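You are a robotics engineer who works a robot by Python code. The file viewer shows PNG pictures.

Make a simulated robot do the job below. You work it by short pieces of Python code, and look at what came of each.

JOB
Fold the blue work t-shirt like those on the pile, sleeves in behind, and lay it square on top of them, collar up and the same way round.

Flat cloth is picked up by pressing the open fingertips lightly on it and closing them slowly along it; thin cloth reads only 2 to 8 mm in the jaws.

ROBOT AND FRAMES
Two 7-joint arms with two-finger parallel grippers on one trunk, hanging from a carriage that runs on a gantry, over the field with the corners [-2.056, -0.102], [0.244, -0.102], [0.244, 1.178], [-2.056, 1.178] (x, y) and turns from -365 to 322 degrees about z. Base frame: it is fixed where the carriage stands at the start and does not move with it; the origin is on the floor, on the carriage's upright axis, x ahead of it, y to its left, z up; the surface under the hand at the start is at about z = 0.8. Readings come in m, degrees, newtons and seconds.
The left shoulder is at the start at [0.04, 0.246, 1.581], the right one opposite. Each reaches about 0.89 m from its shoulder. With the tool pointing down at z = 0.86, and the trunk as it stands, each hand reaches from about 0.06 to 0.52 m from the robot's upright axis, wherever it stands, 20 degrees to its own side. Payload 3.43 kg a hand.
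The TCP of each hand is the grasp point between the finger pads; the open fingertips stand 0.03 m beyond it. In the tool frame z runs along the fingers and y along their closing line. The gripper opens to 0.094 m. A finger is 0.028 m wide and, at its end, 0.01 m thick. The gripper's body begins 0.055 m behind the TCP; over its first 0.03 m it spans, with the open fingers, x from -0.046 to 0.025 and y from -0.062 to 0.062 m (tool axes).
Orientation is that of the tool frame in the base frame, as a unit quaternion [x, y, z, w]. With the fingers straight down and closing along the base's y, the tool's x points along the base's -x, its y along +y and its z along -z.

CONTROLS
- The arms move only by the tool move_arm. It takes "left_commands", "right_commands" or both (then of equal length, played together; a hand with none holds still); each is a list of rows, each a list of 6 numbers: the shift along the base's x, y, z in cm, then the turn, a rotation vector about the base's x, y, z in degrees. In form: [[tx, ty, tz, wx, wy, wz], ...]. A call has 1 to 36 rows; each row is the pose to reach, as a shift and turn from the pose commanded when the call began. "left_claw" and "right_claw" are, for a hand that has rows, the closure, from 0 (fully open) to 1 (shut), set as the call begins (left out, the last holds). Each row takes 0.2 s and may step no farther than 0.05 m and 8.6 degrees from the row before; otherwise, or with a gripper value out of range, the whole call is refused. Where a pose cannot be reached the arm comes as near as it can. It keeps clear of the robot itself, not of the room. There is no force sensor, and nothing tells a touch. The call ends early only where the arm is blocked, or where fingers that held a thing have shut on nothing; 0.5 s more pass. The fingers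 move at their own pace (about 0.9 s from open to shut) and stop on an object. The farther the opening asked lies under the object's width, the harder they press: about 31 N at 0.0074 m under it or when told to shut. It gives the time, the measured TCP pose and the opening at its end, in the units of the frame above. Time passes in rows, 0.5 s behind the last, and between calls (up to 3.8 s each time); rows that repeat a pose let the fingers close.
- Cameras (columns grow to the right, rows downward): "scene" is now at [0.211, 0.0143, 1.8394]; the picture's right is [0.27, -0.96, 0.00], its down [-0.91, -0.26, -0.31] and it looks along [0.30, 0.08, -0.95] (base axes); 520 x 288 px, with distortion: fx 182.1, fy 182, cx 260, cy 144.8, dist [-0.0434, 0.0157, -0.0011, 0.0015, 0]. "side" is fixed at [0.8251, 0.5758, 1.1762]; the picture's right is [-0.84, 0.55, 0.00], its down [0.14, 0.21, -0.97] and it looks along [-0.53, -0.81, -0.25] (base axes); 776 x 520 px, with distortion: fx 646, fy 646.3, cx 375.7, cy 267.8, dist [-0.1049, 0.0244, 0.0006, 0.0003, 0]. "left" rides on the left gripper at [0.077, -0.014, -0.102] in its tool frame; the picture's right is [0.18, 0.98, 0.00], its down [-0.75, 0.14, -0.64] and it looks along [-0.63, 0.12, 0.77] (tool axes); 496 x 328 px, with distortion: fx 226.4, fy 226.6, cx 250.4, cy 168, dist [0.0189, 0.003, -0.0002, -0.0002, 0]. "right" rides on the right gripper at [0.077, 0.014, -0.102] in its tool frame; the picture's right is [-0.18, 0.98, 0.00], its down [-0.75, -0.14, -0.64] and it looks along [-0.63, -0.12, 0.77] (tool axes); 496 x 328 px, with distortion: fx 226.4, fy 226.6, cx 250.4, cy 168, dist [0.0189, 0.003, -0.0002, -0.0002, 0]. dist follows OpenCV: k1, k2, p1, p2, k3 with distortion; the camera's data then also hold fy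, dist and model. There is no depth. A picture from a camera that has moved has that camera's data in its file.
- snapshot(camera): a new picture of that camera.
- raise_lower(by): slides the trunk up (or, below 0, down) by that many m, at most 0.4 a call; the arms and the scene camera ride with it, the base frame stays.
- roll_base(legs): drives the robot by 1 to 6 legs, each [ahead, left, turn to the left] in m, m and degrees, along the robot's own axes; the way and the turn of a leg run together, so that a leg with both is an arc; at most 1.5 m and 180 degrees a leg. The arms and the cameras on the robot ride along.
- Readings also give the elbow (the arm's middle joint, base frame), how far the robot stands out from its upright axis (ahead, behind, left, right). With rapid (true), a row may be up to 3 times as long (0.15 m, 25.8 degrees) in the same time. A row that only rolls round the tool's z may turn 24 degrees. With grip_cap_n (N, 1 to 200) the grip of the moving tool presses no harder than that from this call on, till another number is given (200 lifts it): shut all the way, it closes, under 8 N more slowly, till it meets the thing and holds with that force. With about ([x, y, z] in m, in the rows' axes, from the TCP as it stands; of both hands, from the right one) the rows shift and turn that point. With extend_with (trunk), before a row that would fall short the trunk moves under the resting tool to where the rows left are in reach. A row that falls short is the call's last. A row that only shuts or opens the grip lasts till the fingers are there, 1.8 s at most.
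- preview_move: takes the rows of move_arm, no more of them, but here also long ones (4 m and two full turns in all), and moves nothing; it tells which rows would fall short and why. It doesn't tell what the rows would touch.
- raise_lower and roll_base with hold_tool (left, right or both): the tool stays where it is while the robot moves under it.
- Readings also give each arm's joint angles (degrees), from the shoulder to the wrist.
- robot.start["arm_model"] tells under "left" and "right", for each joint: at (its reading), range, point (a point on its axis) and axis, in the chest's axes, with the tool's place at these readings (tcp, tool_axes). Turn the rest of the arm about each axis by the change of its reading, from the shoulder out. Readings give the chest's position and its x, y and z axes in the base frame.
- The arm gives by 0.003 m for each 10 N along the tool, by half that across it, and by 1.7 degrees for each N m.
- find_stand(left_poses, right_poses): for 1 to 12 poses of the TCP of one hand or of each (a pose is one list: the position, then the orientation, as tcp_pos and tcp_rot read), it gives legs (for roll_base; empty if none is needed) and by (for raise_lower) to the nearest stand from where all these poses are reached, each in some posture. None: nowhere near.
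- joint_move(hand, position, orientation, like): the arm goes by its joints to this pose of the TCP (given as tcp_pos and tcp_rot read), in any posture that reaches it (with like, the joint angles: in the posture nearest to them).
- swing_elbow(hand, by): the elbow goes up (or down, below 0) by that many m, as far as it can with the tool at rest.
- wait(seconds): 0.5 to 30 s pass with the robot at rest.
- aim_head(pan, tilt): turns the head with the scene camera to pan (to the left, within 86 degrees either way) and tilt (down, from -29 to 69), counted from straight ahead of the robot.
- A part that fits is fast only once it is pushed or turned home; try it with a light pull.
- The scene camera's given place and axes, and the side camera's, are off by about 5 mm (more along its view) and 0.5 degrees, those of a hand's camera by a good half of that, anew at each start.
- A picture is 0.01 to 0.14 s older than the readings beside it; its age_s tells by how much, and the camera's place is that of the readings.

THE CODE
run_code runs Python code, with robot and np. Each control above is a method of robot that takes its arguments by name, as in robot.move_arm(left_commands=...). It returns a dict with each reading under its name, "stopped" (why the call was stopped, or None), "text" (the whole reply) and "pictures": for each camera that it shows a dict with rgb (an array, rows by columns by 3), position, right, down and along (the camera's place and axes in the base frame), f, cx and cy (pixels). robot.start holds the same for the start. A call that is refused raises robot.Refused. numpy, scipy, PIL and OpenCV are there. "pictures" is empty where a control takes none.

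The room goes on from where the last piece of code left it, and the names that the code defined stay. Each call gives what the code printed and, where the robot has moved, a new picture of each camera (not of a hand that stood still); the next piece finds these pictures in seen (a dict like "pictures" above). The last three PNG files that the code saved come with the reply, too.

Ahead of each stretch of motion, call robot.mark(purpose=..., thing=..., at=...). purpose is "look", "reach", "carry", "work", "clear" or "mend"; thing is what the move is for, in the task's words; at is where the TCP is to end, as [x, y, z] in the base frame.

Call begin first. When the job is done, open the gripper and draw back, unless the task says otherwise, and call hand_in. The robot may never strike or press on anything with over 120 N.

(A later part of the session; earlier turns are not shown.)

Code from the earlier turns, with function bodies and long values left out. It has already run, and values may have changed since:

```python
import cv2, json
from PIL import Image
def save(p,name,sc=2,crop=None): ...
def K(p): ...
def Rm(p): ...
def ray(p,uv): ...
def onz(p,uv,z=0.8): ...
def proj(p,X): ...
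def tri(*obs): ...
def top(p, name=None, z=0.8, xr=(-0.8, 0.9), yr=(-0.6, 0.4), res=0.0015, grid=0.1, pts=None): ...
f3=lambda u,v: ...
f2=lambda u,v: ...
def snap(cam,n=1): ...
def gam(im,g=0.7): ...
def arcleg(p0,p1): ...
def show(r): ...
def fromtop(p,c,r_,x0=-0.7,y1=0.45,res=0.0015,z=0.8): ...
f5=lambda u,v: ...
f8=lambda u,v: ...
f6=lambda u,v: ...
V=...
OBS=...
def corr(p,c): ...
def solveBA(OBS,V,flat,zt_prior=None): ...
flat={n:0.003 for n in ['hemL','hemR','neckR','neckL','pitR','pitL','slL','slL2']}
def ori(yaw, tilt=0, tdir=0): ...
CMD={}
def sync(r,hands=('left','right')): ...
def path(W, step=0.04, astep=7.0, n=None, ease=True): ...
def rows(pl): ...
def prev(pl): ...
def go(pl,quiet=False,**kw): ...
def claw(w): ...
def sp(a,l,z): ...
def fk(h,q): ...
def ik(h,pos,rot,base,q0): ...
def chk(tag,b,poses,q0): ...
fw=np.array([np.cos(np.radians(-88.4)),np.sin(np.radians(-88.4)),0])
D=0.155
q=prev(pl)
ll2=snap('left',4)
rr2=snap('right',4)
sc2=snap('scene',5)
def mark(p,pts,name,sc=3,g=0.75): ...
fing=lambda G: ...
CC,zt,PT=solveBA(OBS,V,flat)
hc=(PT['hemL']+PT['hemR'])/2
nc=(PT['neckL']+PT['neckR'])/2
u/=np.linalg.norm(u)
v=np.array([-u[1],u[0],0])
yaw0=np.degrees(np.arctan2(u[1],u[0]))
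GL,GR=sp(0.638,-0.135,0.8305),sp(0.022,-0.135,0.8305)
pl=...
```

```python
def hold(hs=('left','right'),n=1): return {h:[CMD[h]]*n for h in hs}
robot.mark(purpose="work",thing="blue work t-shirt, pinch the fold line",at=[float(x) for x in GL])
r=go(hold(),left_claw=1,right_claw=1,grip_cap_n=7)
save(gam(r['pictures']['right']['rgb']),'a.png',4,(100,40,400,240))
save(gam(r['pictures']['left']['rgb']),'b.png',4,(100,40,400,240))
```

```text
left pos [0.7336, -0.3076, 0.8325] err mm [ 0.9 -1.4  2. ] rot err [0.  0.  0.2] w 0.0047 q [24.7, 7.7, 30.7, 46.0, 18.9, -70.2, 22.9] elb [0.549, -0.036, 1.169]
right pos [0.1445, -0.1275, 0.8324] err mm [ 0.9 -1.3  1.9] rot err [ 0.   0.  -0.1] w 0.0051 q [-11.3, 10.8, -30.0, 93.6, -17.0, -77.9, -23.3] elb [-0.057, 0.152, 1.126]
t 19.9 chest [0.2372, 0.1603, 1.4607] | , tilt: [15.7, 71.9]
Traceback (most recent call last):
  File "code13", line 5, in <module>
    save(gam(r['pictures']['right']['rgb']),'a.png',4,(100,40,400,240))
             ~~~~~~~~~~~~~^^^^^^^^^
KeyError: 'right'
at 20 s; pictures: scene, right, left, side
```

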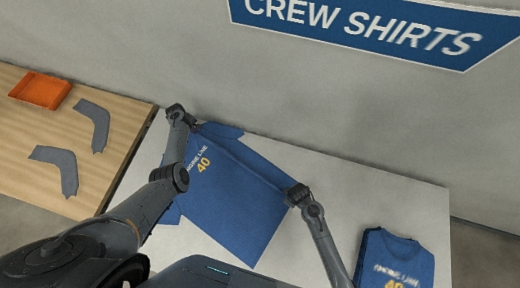

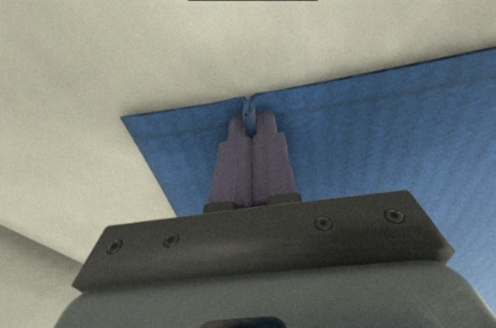

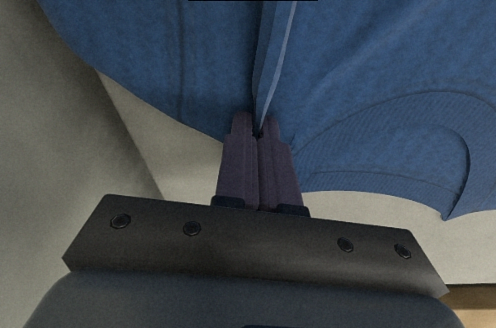

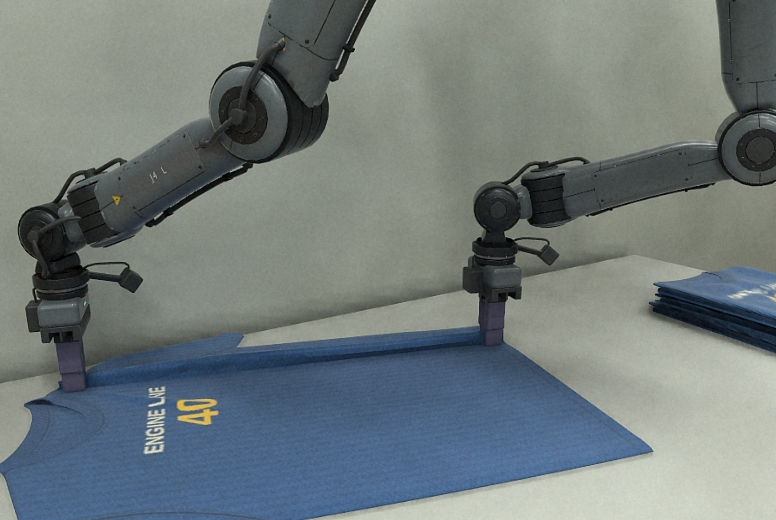

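```python
Lw=float(np.linalg.norm(GL-GR)); mid0=(GL+GR)/2
def line(mid,yaw,tilt,L=None):
    L=L or Lw; d=np.array([np.cos(np.radians(yaw)),np.sin(np.radians(yaw)),0]); R=ori(yaw,tilt,yaw-90)
    return (np.array(mid)+d*L/2,R),(np.array(mid)-d*L/2,R)
def two(ws): return {'left':[w[0] for w in ws],'right':[w[1] for w in ws]}
ws=[line(mid0+[0,0,.02],yaw0,0),line([0.425,-0.215,0.95],-14,3),line([0.35,-0.24,1.08],-6,14),line([0.25,-0.27,1.18],1.5,28)]
pl=path(two(ws),step=0.03)
pl={h:[CMD[h]]+pl[h] for h in pl}
q=prev(pl)
if 'every row is in reach' in q['text']:
    robot.mark(purpose="work",thing="blue work t-shirt, lift by the fold line",at=[float(x) for x in ws[-1][0][0]])
    r=go(pl,grip_cap_n=200)
```

```text
every row is in reach
left pos [0.5577, -0.2618, 1.1798] err mm [-0.2  0.1 -0.2] rot err [ 0.1 -0.1  0.1] w 0.0047 q [-0.8, 12.7, -1.4, 134.1, 35.4, -107.8, 63.4] elb [0.558, 0.102, 1.129]
right pos [-0.0572, -0.2777, 1.1799] err mm [ 0.7  0.4 -0.1] rot err [-0.1 -0.1 -0.1] w 0.0043 q [1.6, -11.6, 17.4, 134.8, -7.6, -106.3, -103.4] elb [0.052, 0.077, 1.128]
t 23.8 chest [0.2371, 0.1606, 1.4605] | , tilt: [15.7, 71.9]
at 24 s; pictures: scene, right, left, side
```

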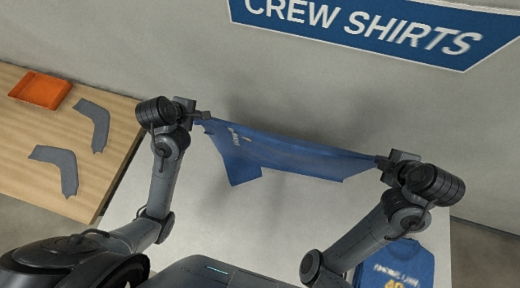

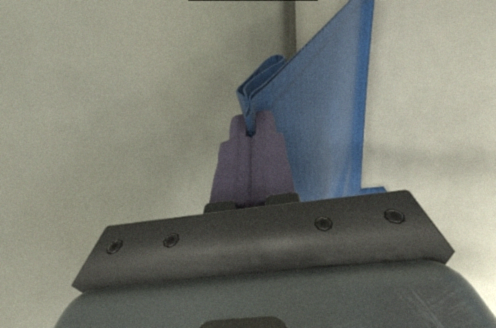

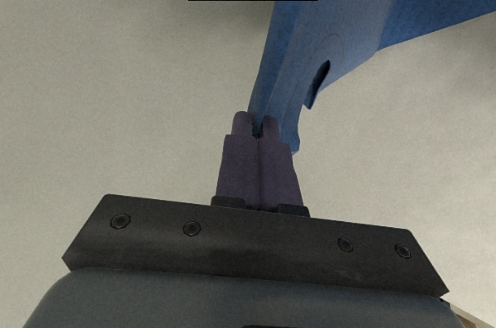

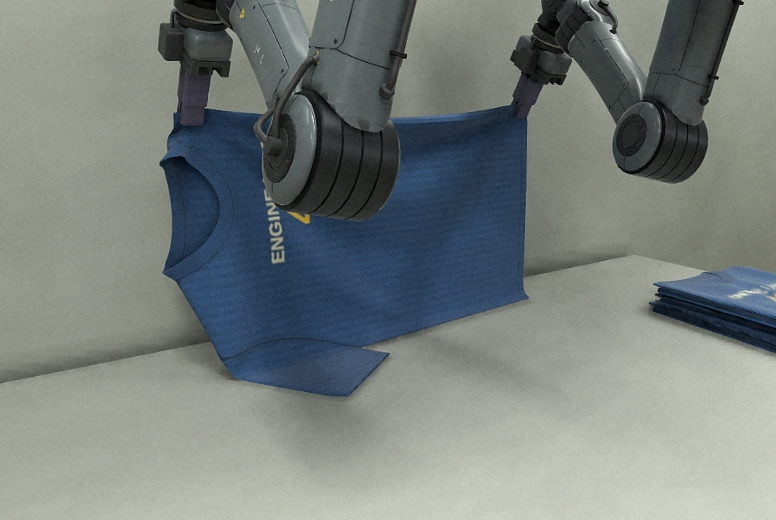

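```python
def simlegs(p,legs,pts):
    x,y,h=p; out=[]
    for a,l,t in legs:
        for i in range(50):
            hm=np.radians(h+t/100); x+=(a*np.cos(hm)-l*np.sin(hm))/50; y+=(a*np.sin(hm)+l*np.cos(hm))/50; h+=t/50
            c,s_=np.cos(np.radians(h)),np.sin(np.radians(h))
            out.append([[x+c*f-s_*g,y+s_*f+c*g] for f,g in [(0,0)]+pts])
    return np.array(out),(x,y,h)
p0=r['robot x, y, heading']; print(p0)
legs=[[-0.16,0,0],arcleg((p0[0]-0.16*np.cos(np.radians(p0[2])),p0[1]+0.16,p0[2]),(-0.02,0.10,0))]
o,e=simlegs(p0,legs,[(0.47,-0.35),(0.41,-0.41),(0.47,0.37)]); print(legs,e,o.min(0),o.max(0))
q4={h:np.array(r[h+'_joint angles']) for h in ('left','right')}
b=[-0.02,0.10,1.62,0]
for x,z,t in [(0.66,1.33,45),(0.5,1.18,40),(0.3,1.0,35),(0.11,0.85,35)]:
    q4=chk('lay%.2f'%x,b,{'left':([x,0.36,z],ori(90,t,0)),'right':([x,-0.258,z],ori(90,t,0))},q4)
robot.mark(purpose="carry",thing="blue work t-shirt, to turn it face down",at=[0.41,0.41,1.34])
r=robot.raise_lower(by=0.16); print(r['stopped'],r['left_tcp_pos'],r['left_grip_width'],r['right_grip_width'])
r=robot.roll_base(legs=legs); print(r['text']); sync(r)
```

```text
[0.2354, 0.1587, -88.3]
[[-0.16, 0, 0], [-0.030439538183695075, -0.36674212629383746, 88.3]] (np.float64(-0.02000992225827893), np.float64(0.09992092025447917), 2.4868995751603507e-14) [[-0.02    0.0999]
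 [-0.1052 -0.3234]
 [-0.167  -0.3463]
 [ 0.45   -0.2969]] [[ 0.2353  0.319 ]
 [ 0.45   -0.1615]
 [ 0.39   -0.1034]
 [ 0.6715  0.4699]]
lay0.66 left [ 26.  -8.   6.  92.  18. -72.  65.] 0.0 [0.2  0.3  1.33]
lay0.66 right [  29.   -4.   22.   90.   -8.  -73. -105.] 0.0 [ 0.21 -0.13  1.34]
lay0.50 left [ -3. -16.  12. 108.   7. -62.  64.] 0.0 [0.03 0.26 1.29]
lay0.50 right [   5.  -16.   35.  104.  -20.  -66. -108.] 0.0 [ 0.07 -0.07  1.29]
lay0.30 left [-28. -19.  20. 100. -12. -35.  71.] 0.0 [-0.11  0.24  1.32]
lay0.30 right [ -16.  -21.   46.   96.  -33.  -41. -112.] 0.0 [-0.05 -0.05  1.3 ]
lay0.11 left [-34. -12.  25.  67. -19.   1.  69.] 0.0 [-0.14  0.29  1.33]
lay0.11 right [ -24.  -11.   51.   60.  -38.   -8. -123.] 0.0 [-0.1  -0.11  1.3 ]
None [0.5573, -0.2618, 1.3389] 0.0047 0.0043
t: 32.6
left_tcp_pos: [0.4203, 0.4083, 1.3395]
left_tcp_rot: [-0.678, 0.695, -0.172, 0.169]
left_grip_width: 0.0047
left_joint angles: [-0.8, 12.0, -0.9, 134.1, 34.7, -107.7, 63.3]
left_elbow: [0.057, 0.424, 1.288]
right_tcp_pos: [0.4046, -0.2068, 1.3394]
right_tcp_rot: [-0.676, 0.695, -0.174, 0.17]
right_grip_width: 0.0039
right_joint angles: [0.8, -9.4, 15.4, 134.9, -3.5, -106.1, -104.5]
right_elbow: [0.052, -0.091, 1.285]
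trunk travel left (down, up): [-0.773, 0.008]
robot x, y, heading: [-0.0205, 0.1079, -1.3]
stands out: [0.46, 0.09, 0.38, 0.41]
chest position: [-0.0179, 0.1096, 1.6203]
chest axes: [[0.9997, -0.026, -0.0001], [0.026, 0.9997, 0.0001], [0.0001, -0.0001, 1.0]]
head pan, tilt: [15.7, 71.9]
cut short: leg 2
at 33 s; pictures: scene, right, left, side
```

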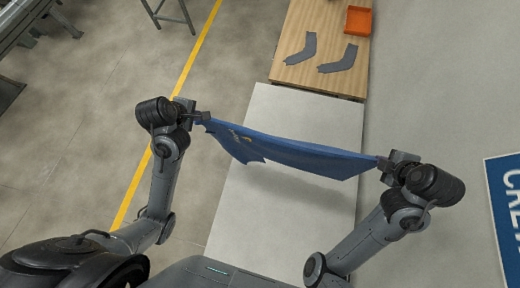

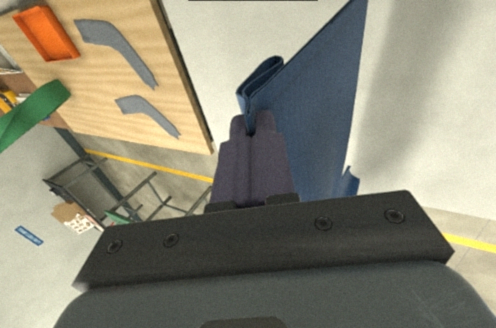

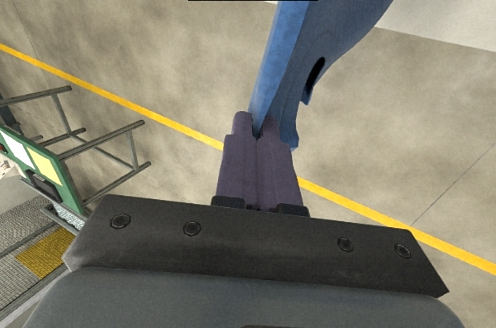

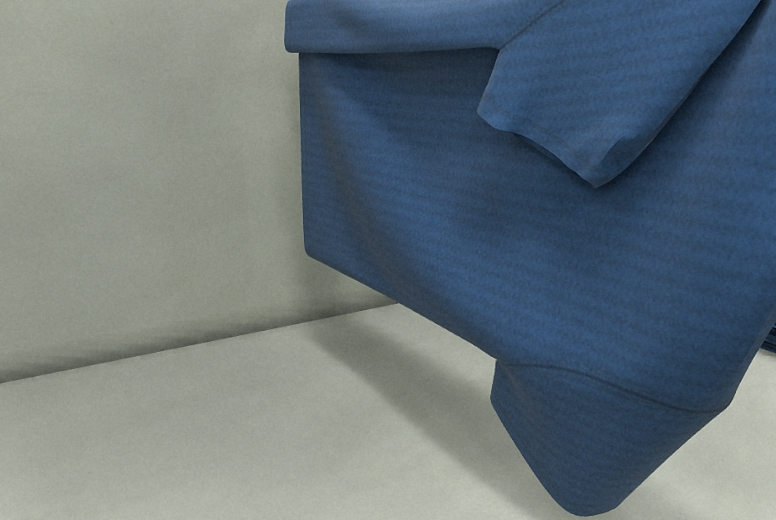

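```python
sc3=corr(snap('scene',4),CC['scene'])
top(sc3,'a.png',z=0.8,xr=(-0.1,1.05),yr=(-0.45,0.45),res=0.001)
YS,YH=0.357,-0.262
def tip(p,R): return (np.array(p,float)-0.03*R.apply([0,0,1]),R)
def lay(x,z,t): R=ori(90,t,0); return tip([x,YS,z],R),tip([x,YH,z],R)
pl=path(two([lay(0.665,1.305,40)]),step=0.025)
q=prev(pl); assert 'every row is in reach' in q['text']
robot.mark(purpose="work",thing="blue work t-shirt, lay it face down with the first side folded",at=[0.11,YS,0.845])
r=go(pl)
pl=path(two([lay(0.49,1.14,38),lay(0.315,0.975,36),lay(0.19,0.86,35),lay(0.125,0.822,35)]),step=0.03)
q=prev(pl); assert 'every row is in reach' in q['text']
r=go(pl)
```

```text
every row is in reach
left pos [0.6458, 0.3567, 1.3279] err mm [ 0.1 -0.3 -0.1] rot err [ 0.2  0.1 -0. ] w 0.0047 q [25.8, -5.2, 1.0, 94.1, 30.5, -78.3, 58.8] elb [0.203, 0.32, 1.33]
right pos [0.6452, -0.2619, 1.3282] err mm [-0.5  0.1  0.2] rot err [-0.1 -0.   0.2] w 0.0039 q [30.2, -3.8, 21.4, 89.1, -5.5, -79.0, -107.7] elb [0.212, -0.132, 1.342]
t 36.8 chest [-0.018, 0.1094, 1.6203] | , tilt: [15.7, 71.9]
every row is in reach
left pos [0.1076, 0.357, 0.8466] err mm [-0.2  0.   0. ] rot err [-0.1 -0.1 -0.2] w 0.0047 q [-36.6, -6.5, 11.9, 66.5, -8.6, 5.1, 80.4] elb [-0.149, 0.327, 1.331]
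right pos [0.1077, -0.2618, 0.8468] err mm [-0.1  0.2  0.2] rot err [-0.2 -0.2 -0.1] w 0.0039 q [-28.6, -2.7, 34.9, 59.5, -30.3, -0.4, -110.5] elb [-0.124, -0.136, 1.31]
t 42.7 chest [-0.0179, 0.1094, 1.6204] | , tilt: [15.7, 71.9]
at 43 s; pictures: scene, right, left, side, a.png
```

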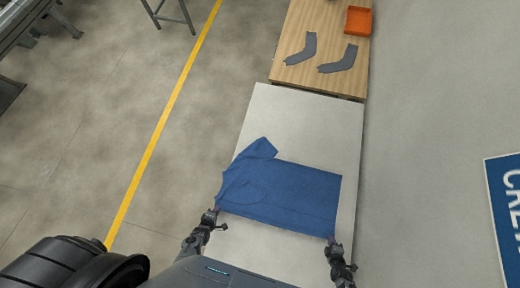

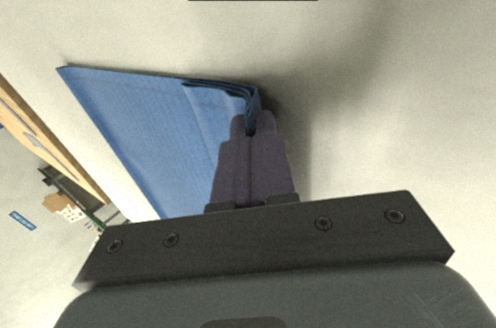

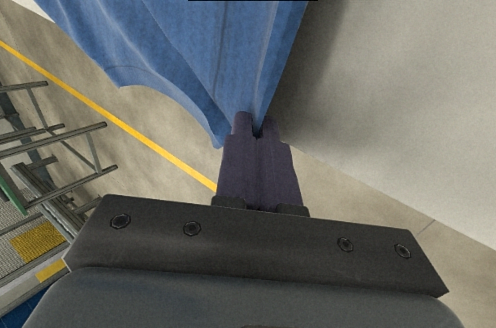

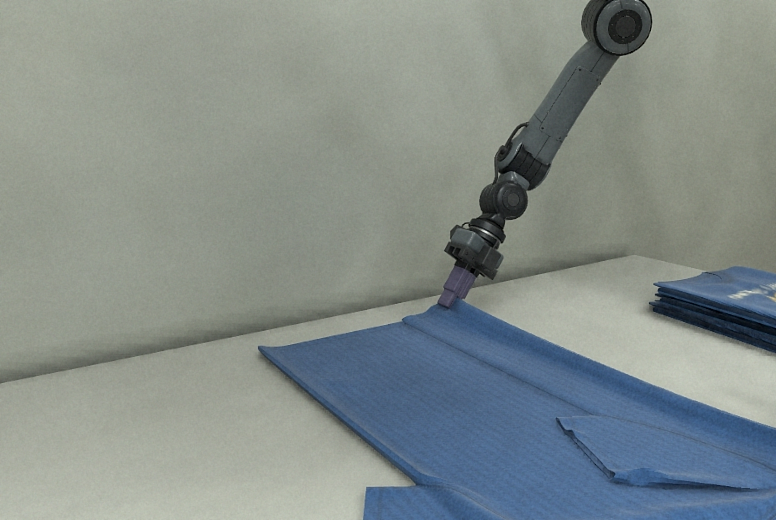

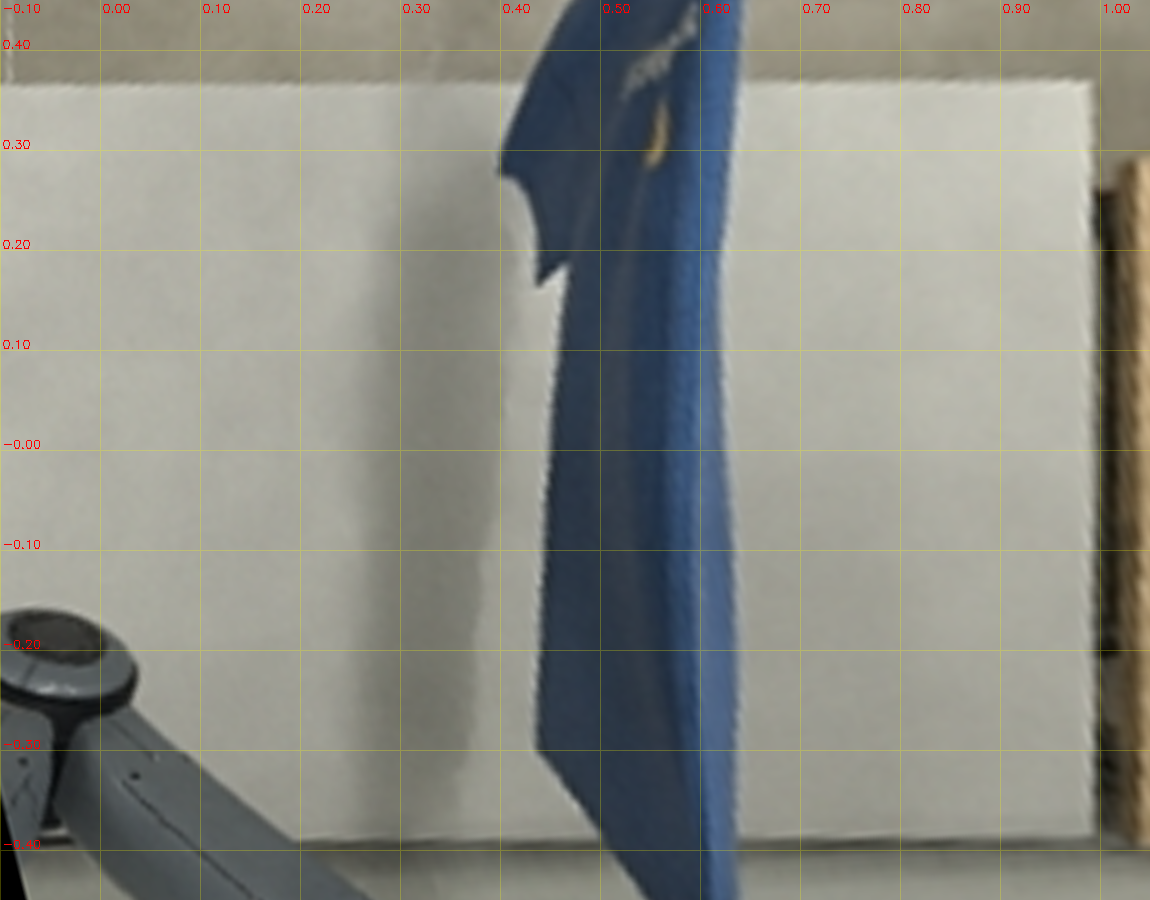

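```python
def S(cam,n=4): return corr(snap(cam,n),CC[cam])
def enh(p,g=0.8,k=1.6):
    q=dict(p); im=p['rgb'].astype(float); bl=cv2.GaussianBlur(im,(0,0),6); q['rgb']=np.clip(gam(bl.clip(0,255),g)+k*(im-bl),0,255).astype('uint8'); return q
a=S('scene',6); b=S('side',3)
top(enh(a),'a.png',z=0.805,xr=(-0.05,0.75),yr=(-0.4,0.48),res=0.001,grid=0.05)
top(enh(b),'b.png',z=0.805,xr=(-0.05,0.75),yr=(-0.4,0.48),res=0.001,grid=0.05)
save(enh(b),'c.png',3,(240,270,776,520))
```

```text
at 43 s; pictures: a.png, b.png, c.png
```

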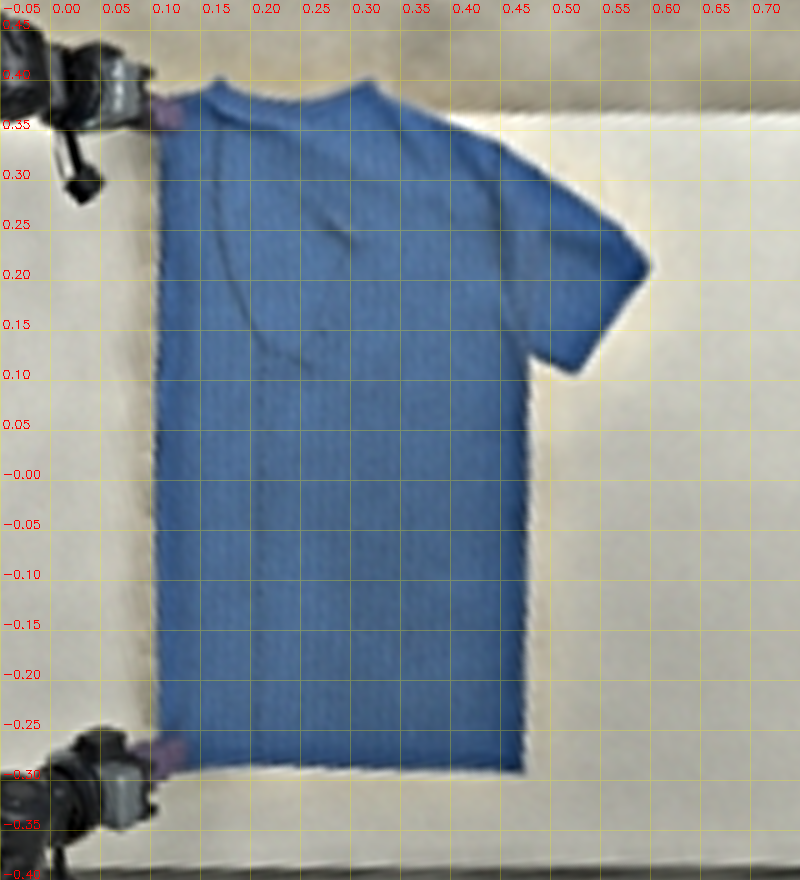

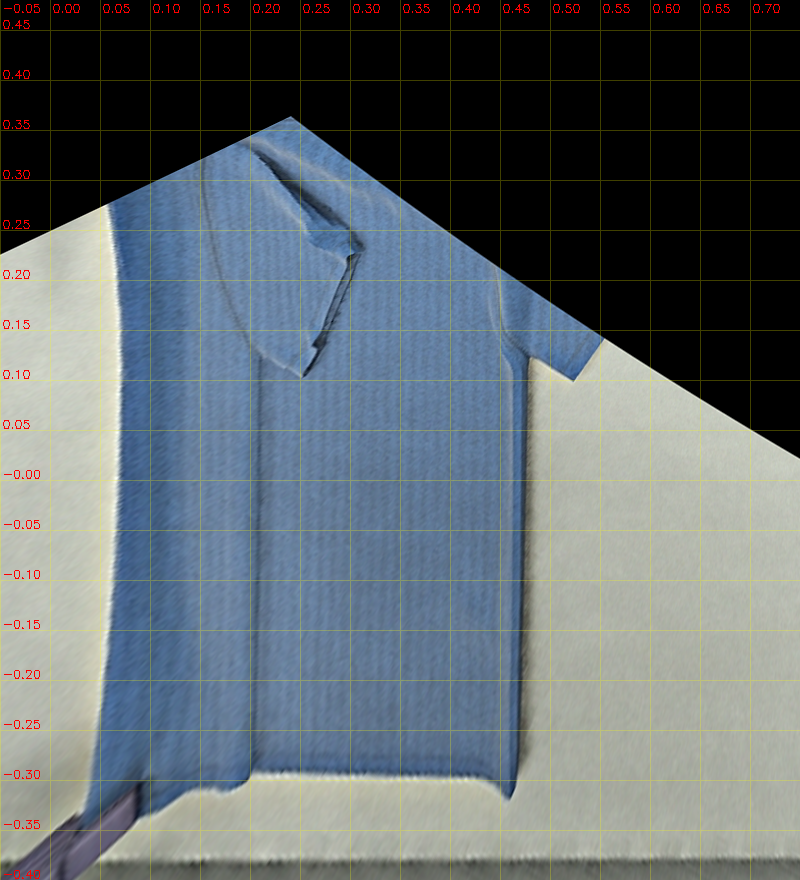

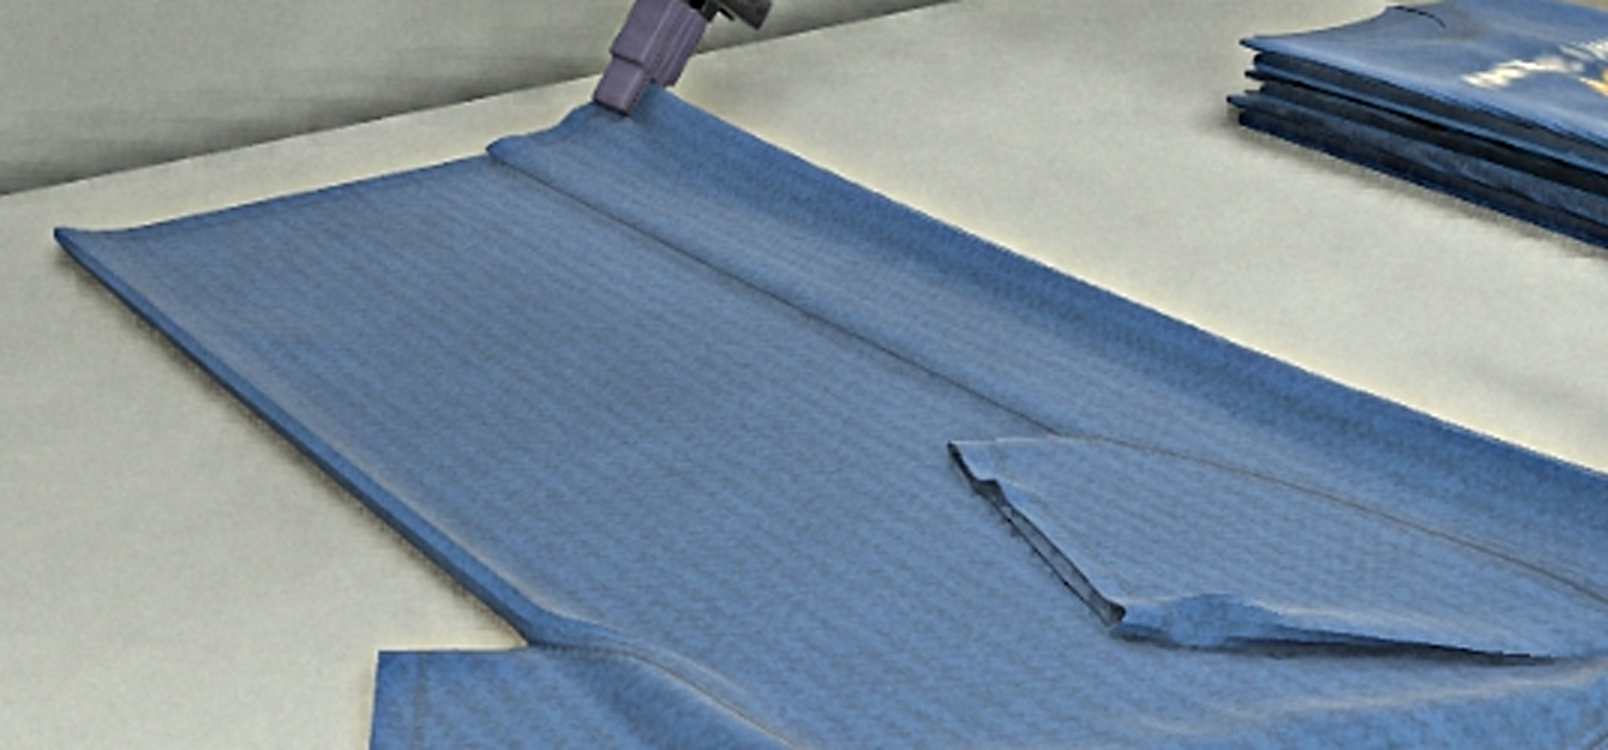

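```python
robot.mark(purpose="clear",thing="blue work t-shirt, first fold",at=[0.06,YS,0.89])
pl={'left':[CMD['left']]*2,'right':[CMD['right']]*2}
p2=path(two([lay(0.085,0.835,35),lay(0.07,0.88,30)]),step=0.02)
pl={h:pl[h]+p2[h] for h in pl}
q=prev(pl); assert 'every row is in reach' in q['text']
r=go(pl,left_claw=claw(0.03),right_claw=claw(0.03))
a=S('scene',5)
top(enh(a),'a.png',z=0.805,xr=(-0.05,0.75),yr=(-0.4,0.48),res=0.001,grid=0.05)
robot.mark(purpose="reach",thing="blue work t-shirt, other sleeve and hem corner",at=[0.585,0.213,0.83])
pl=path({'left':[(np.array([0.25,0.31,1.04]),ori(90,15,0)),(np.array([0.585,0.213,1.13]),ori(90))],'right':[(np.array([0.2,-0.265,1.04]),ori(90,15,0)),(np.array([0.465,-0.268,1.13]),ori(90))]})
q=prev(pl); assert 'every row is in reach' in q['text']
r=go(pl,left_claw=claw(0.05),right_claw=claw(0.05))
r=robot.raise_lower(by=-0.235); sync(r); show(r)
```

```text
every row is in reach
left pos [0.0553, 0.3566, 0.9063] err mm [ 0.3 -0.4  0.3] rot err [ 0.   0.  -0.2] w 0.0304 q [-51.0, -8.8, 10.8, 86.1, -8.7, -4.9, 81.6] elb [-0.214, 0.315, 1.385]
right pos [0.0553, -0.2621, 0.9066] err mm [ 0.3 -0.1  0.6] rot err [ 0.2  0.  -0.3] w 0.03 q [-40.9, -8.2, 37.3, 80.6, -33.9, -11.2, -104.9] elb [-0.186, -0.103, 1.349]
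t 45.6 chest [-0.0179, 0.1094, 1.6204] | , tilt: [15.7, 71.9]
every row is in reach
left pos [0.5851, 0.2129, 1.13] err mm [ 0.1 -0.1  0. ] rot err [-0.1  0.2  0.2] w 0.0503 q [34.6, -10.1, -12.3, 52.2, 28.4, -87.9, 79.1] elb [0.24, 0.283, 1.364]
right pos [0.465, -0.2681, 1.1296] err mm [ 0.  -0.1 -0.4] rot err [ 0.2 -0.1 -0.2] w 0.0499 q [16.8, 0.6, 27.2, 81.4, -45.7, -99.6, -72.3] elb [0.14, -0.159, 1.304]
t 49.4 chest [-0.0181, 0.1094, 1.6205] | , tilt: [15.7, 71.9]
stopped None
t 52.8
left_tcp_pos [0.585, 0.2127, 0.8951]
left_tcp_rot [0.708, -0.706, 0.0, 0.001]
left_grip_width 0.0503
left_joint angles [34.2, -9.8, -12.4, 52.8, 26.3, -88.1, 81.1]
left_elbow [0.239, 0.285, 1.128]
right_tcp_pos [0.4646, -0.2683, 0.8955]
right_tcp_rot [-0.706, 0.708, -0.001, 0.002]
right_grip_width 0.0499
right_joint angles [16.7, 0.5, 27.3, 81.7, -45.8, -99.6, -72.4]
right_elbow [0.139, -0.158, 1.069]
robot x, y, heading [-0.0206, 0.1078, -1.3]
chest position [-0.0179, 0.1094, 1.3859]
stands out [0.65, 0.09, 0.31, 0.47]
at 53 s; pictures: scene, right, left, side, a.png
```

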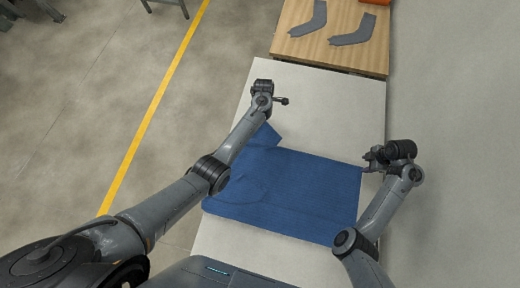

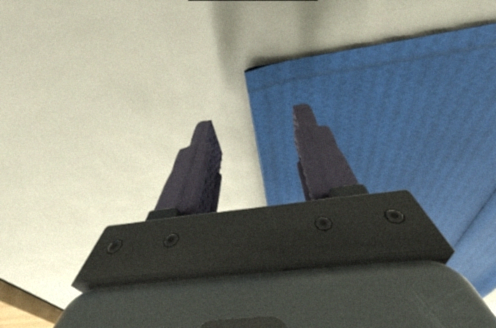

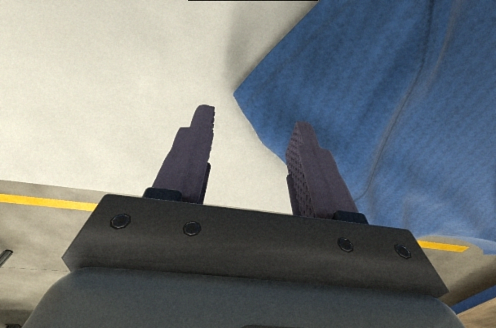

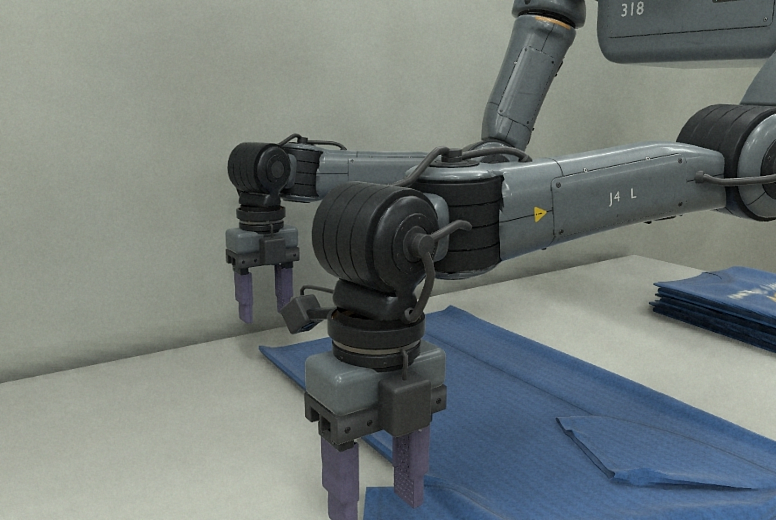

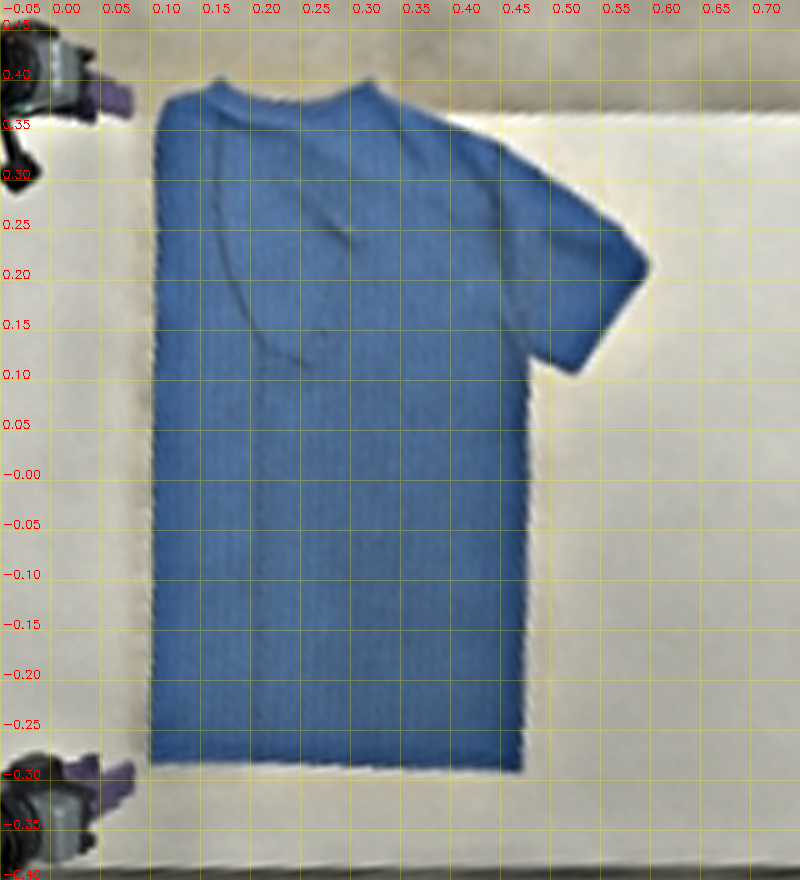

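```python
l=S('left'); rr=S('right'); a2=S('scene'); b=S('side',2)
print('hem corner',tri((rr,(246,70)),(b,(258,347))), onz(rr,(246,70),0.808))
print('sleeve tip',onz(l,(233,95),0.805))
top(enh(l),'a.png',z=0.805,xr=(0.3,0.7),yr=(0.08,0.44),res=0.0005,grid=0.02)
top(enh(rr),'b.png',z=0.805,xr=(0.3,0.6),yr=(-0.36,-0.1),res=0.0005,grid=0.02)
top(enh(a2),'c.png',z=0.805,xr=(-0.05,0.75),yr=(-0.4,0.48),res=0.001,grid=0.05)
```

```text
hem corner (array([ 0.4689, -0.2912,  0.8138]), [0.0015, 0.0015]) [ 0.468  -0.2889  0.808 ]
sleeve tip [0.5996 0.2149 0.805 ]
at 53 s; pictures: a.png, b.png, c.png
```

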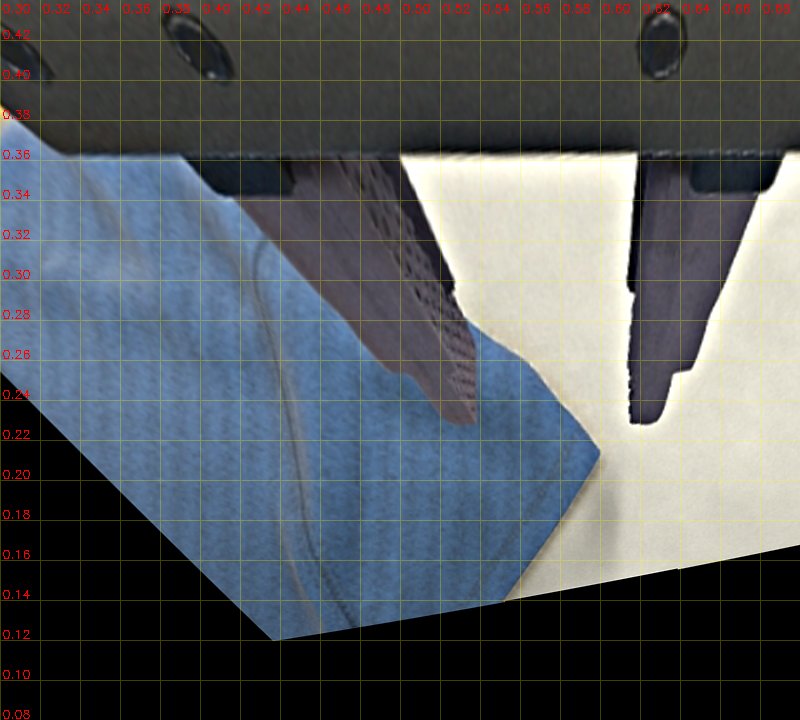

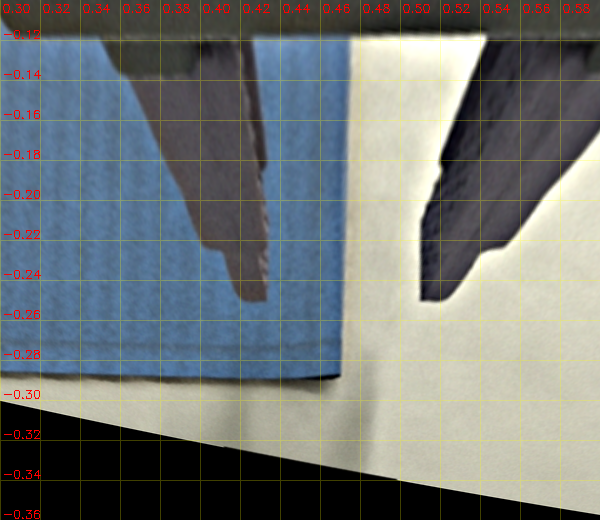

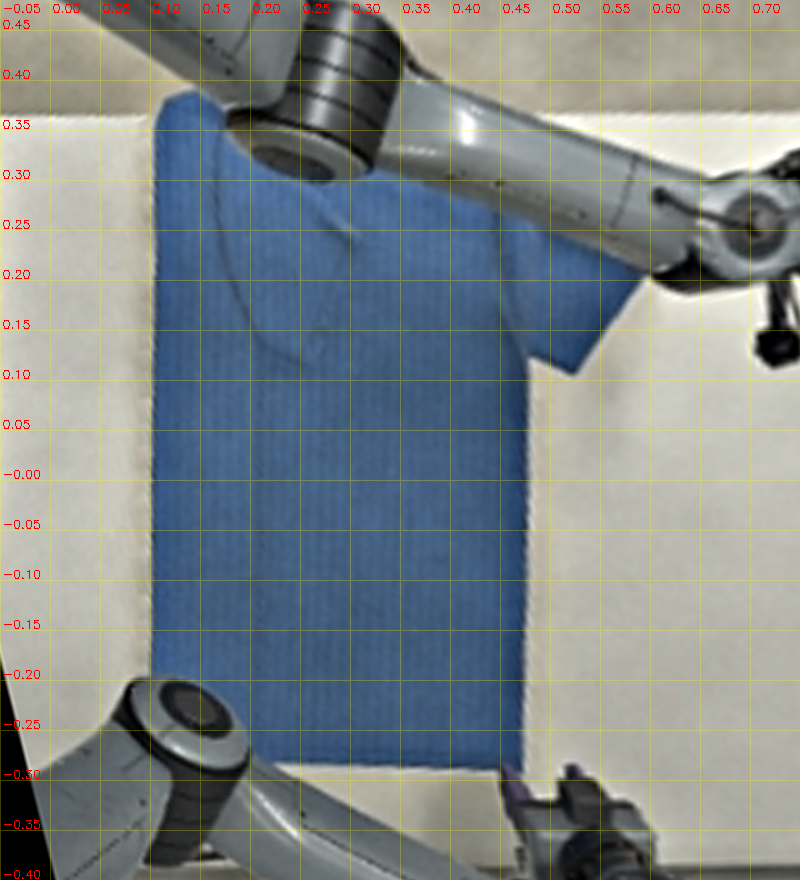

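```python
def descend(G,Rs):
    return {h:[(np.r_[CMD[h][0][:2]+(G[h][:2]-CMD[h][0][:2])*k,G[h][2]+dz],Rs[h]) for k,dz in ((.6,.045),(1,.024),(1,.010),(1,.003),(1,0))] for h in G}
G={'left':np.array([0.583,0.218,0.8292]),'right':np.array([0.457,-0.270,0.8292])}
R2=ori(90,1.8,180)
robot.mark(purpose="reach",thing="blue work t-shirt, other sleeve and hem corner",at=[float(x) for x in G['left']])
r=go(descend(G,{'left':R2,'right':R2}))
ez=[r[h+'_tcp_pos'][2]-G[h][2] for h in G]; print(ez)
if min(ez)>0.0008:
    robot.mark(purpose="work",thing="blue work t-shirt, pinch sleeve and hem corner",at=[float(x) for x in G['left']])
    r=go(hold(),left_claw=1,right_claw=1,grip_cap_n=7)
    a2=S('scene'); top(enh(a2),'c.png',z=0.805,xr=(-0.05,0.75),yr=(-0.4,0.48),res=0.001,grid=0.05)
    save(gam(snap('right',2)['rgb']),'a.png',4,(100,20,400,220)); save(gam(snap('left',2)['rgb']),'b.png',4,(100,20,400,220))
```

```text
left pos [0.5845, 0.2175, 0.8315] err mm [ 1.5 -0.5  2.3] rot err [-0.  -0.  -0.3] w 0.0507 q [39.2, -11.5, -5.3, 34.1, 20.5, -75.3, 82.9] elb [0.26, 0.278, 1.149]
right pos [0.4581, -0.2705, 0.831] err mm [ 1.1 -0.5  1.8] rot err [-0.   0.1 -0.2] w 0.0499 q [15.1, 7.1, 19.0, 70.5, -42.3, -88.6, -69.2] elb [0.13, -0.193, 1.07]
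t 54.1 chest [-0.0174, 0.1093, 1.3861] | , tilt: [15.7, 71.9]
[np.float64(0.0022999999999999687), np.float64(0.0017999999999999128)]
left pos [0.5849, 0.2172, 0.8322] err mm [ 1.9 -0.8  3. ] rot err [ 0.2 -0.1 -0. ] w 0.0043 q [39.3, -11.6, -5.5, 34.1, 21.0, -75.3, 83.0] elb [0.26, 0.277, 1.149]
right pos [0.4584, -0.2705, 0.8315] err mm [ 1.4 -0.5  2.3] rot err [-0.3  0.1  0. ] w 0.007 q [15.0, 7.3, 18.6, 70.7, -42.4, -88.6, -69.0] elb [0.13, -0.194, 1.07]
t 58.2 chest [-0.0175, 0.1093, 1.3859] | , tilt: [15.7, 71.9]
at 58 s; pictures: scene, right, left, side, c.png, a.png, b.png
```

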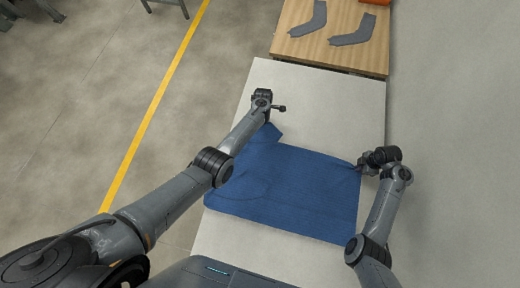

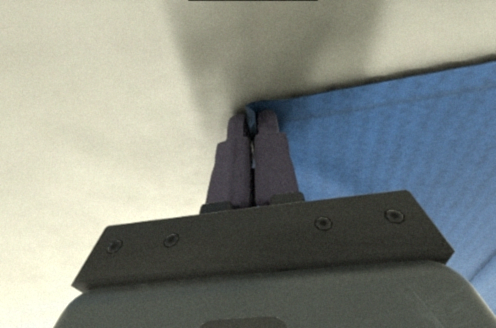

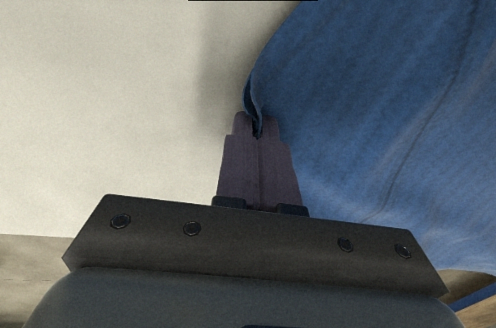

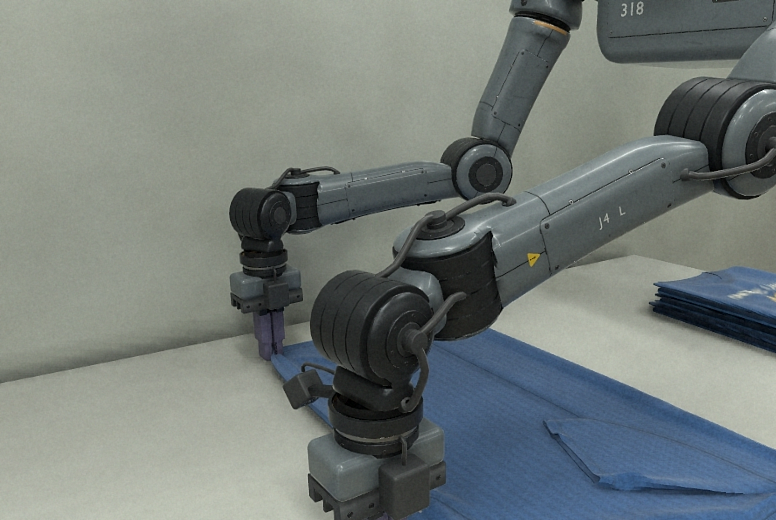

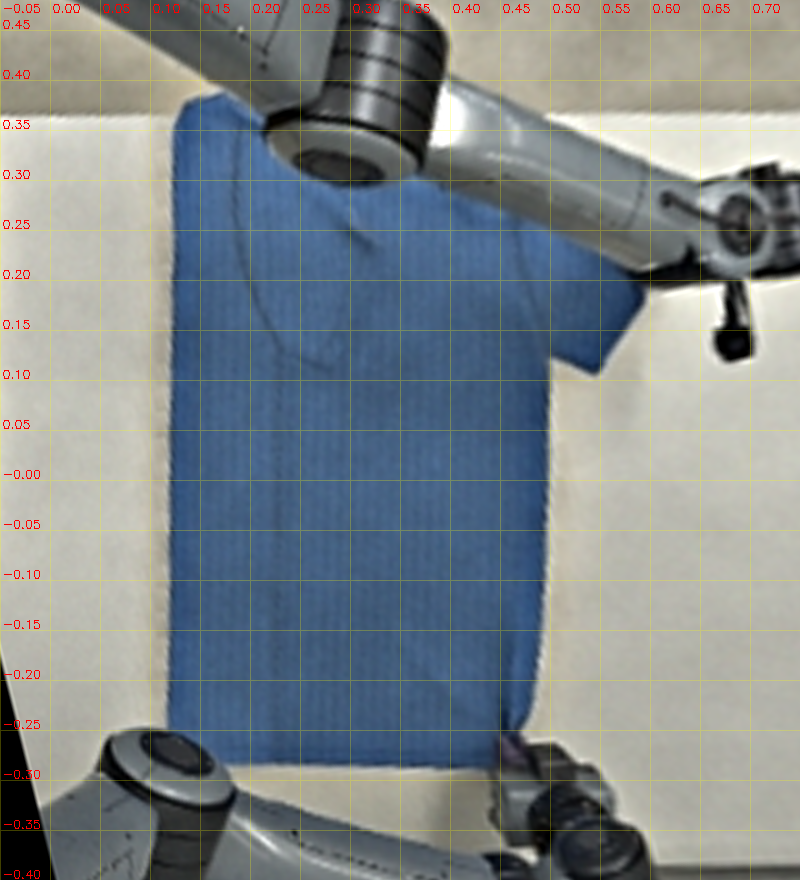

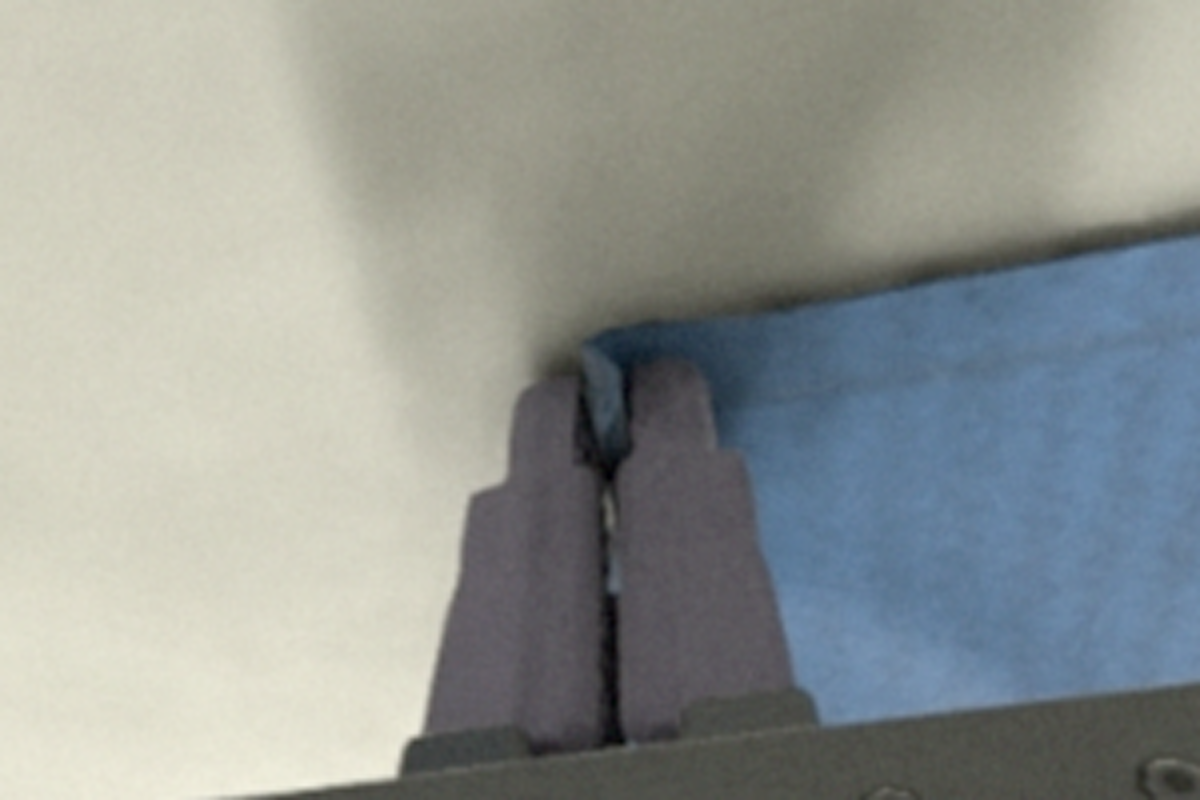

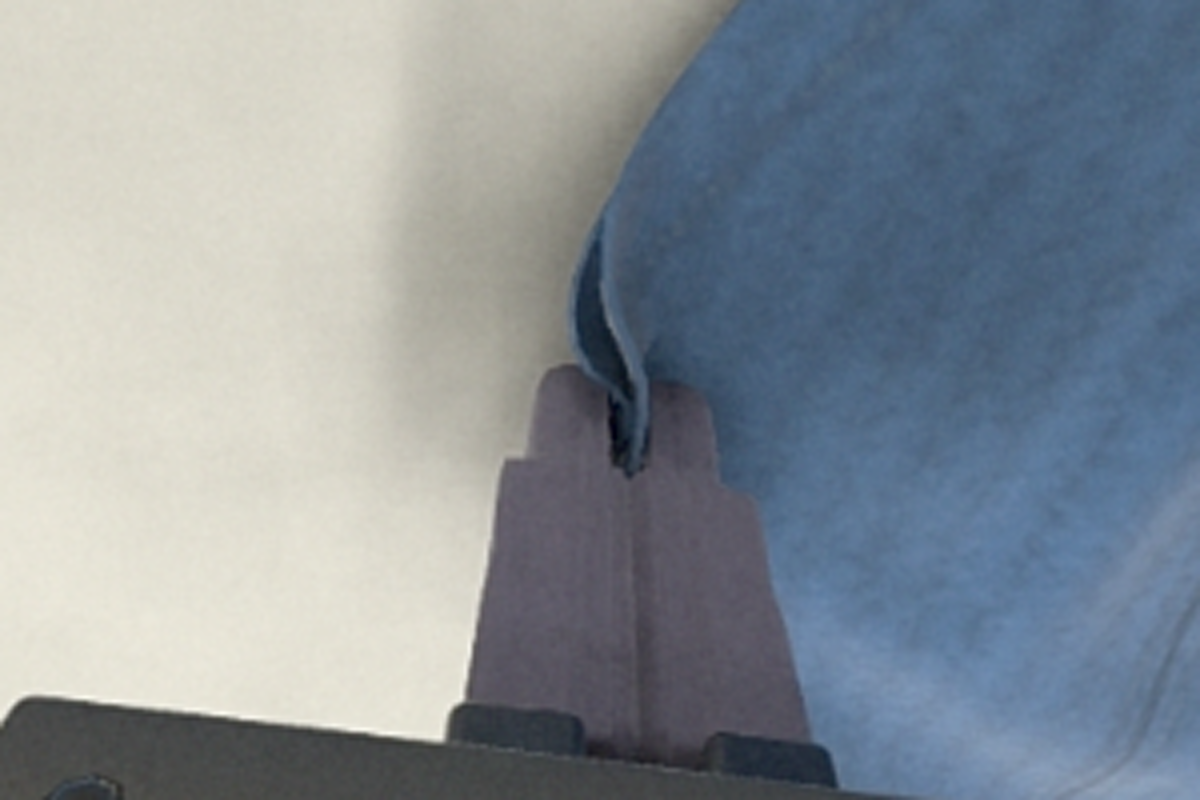

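```python
def arcpt(x0,x1,y,z0,z1,b,th,tilt):
    c=(x0+x1)/2; a=(x0-x1)/2; t=np.radians(th)
    return tip([c+a*np.cos(t),y,z0+(z1-z0)*(th/180)**1.5+b*np.sin(t)],ori(90,tilt,0))
ths=[8,20,40,65,90,115,140,162,180]; tl=[-1.5,-1,0,3,10,20,30,37,40]
W={'left':[arcpt(0.583,0.219,0.218,0.801,0.826,0.165,t,k) for t,k in zip(ths,tl)],
   'right':[arcpt(0.457,0.336,-0.270,0.802,0.822,0.056,t,k) for t,k in zip(ths,tl)]}
pl=path(W,step=0.028); pl={h:[CMD[h]]+pl[h] for h in pl}
q=prev(pl); assert 'every row is in reach' in q['text']
robot.mark(purpose="work",thing="blue work t-shirt, fold the second side and sleeve in",at=[float(x) for x in W['left'][-1][0]])
r=go(pl,grip_cap_n=200)
a=S('scene'); b=S('side',2)
top(enh(a),'a.png',z=0.808,xr=(-0.05,0.75),yr=(-0.4,0.48),res=0.001,grid=0.05)
save(enh(b),'c.png',3,(240,270,776,520))
```

```text
left hand would fall short: row 18, 19, 20, 21, 22 (row 18: joint 3, 7 at its end (1 is at the shoulder); short by 0.004 m and 1.0 degrees; another posture of the arm reaches the last pose; with extend_with the robot looks for a place from which the rows are in reach)
Traceback (most recent call last):
  File "code21", line 9, in <module>
    q=prev(pl); assert 'every row is in reach' in q['text']
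                       ^^^^^^^^^^^^^^^^^^^^^^^^^^^^^^^^^^^^
AssertionError
at 58 s; pictures: scene, side
```

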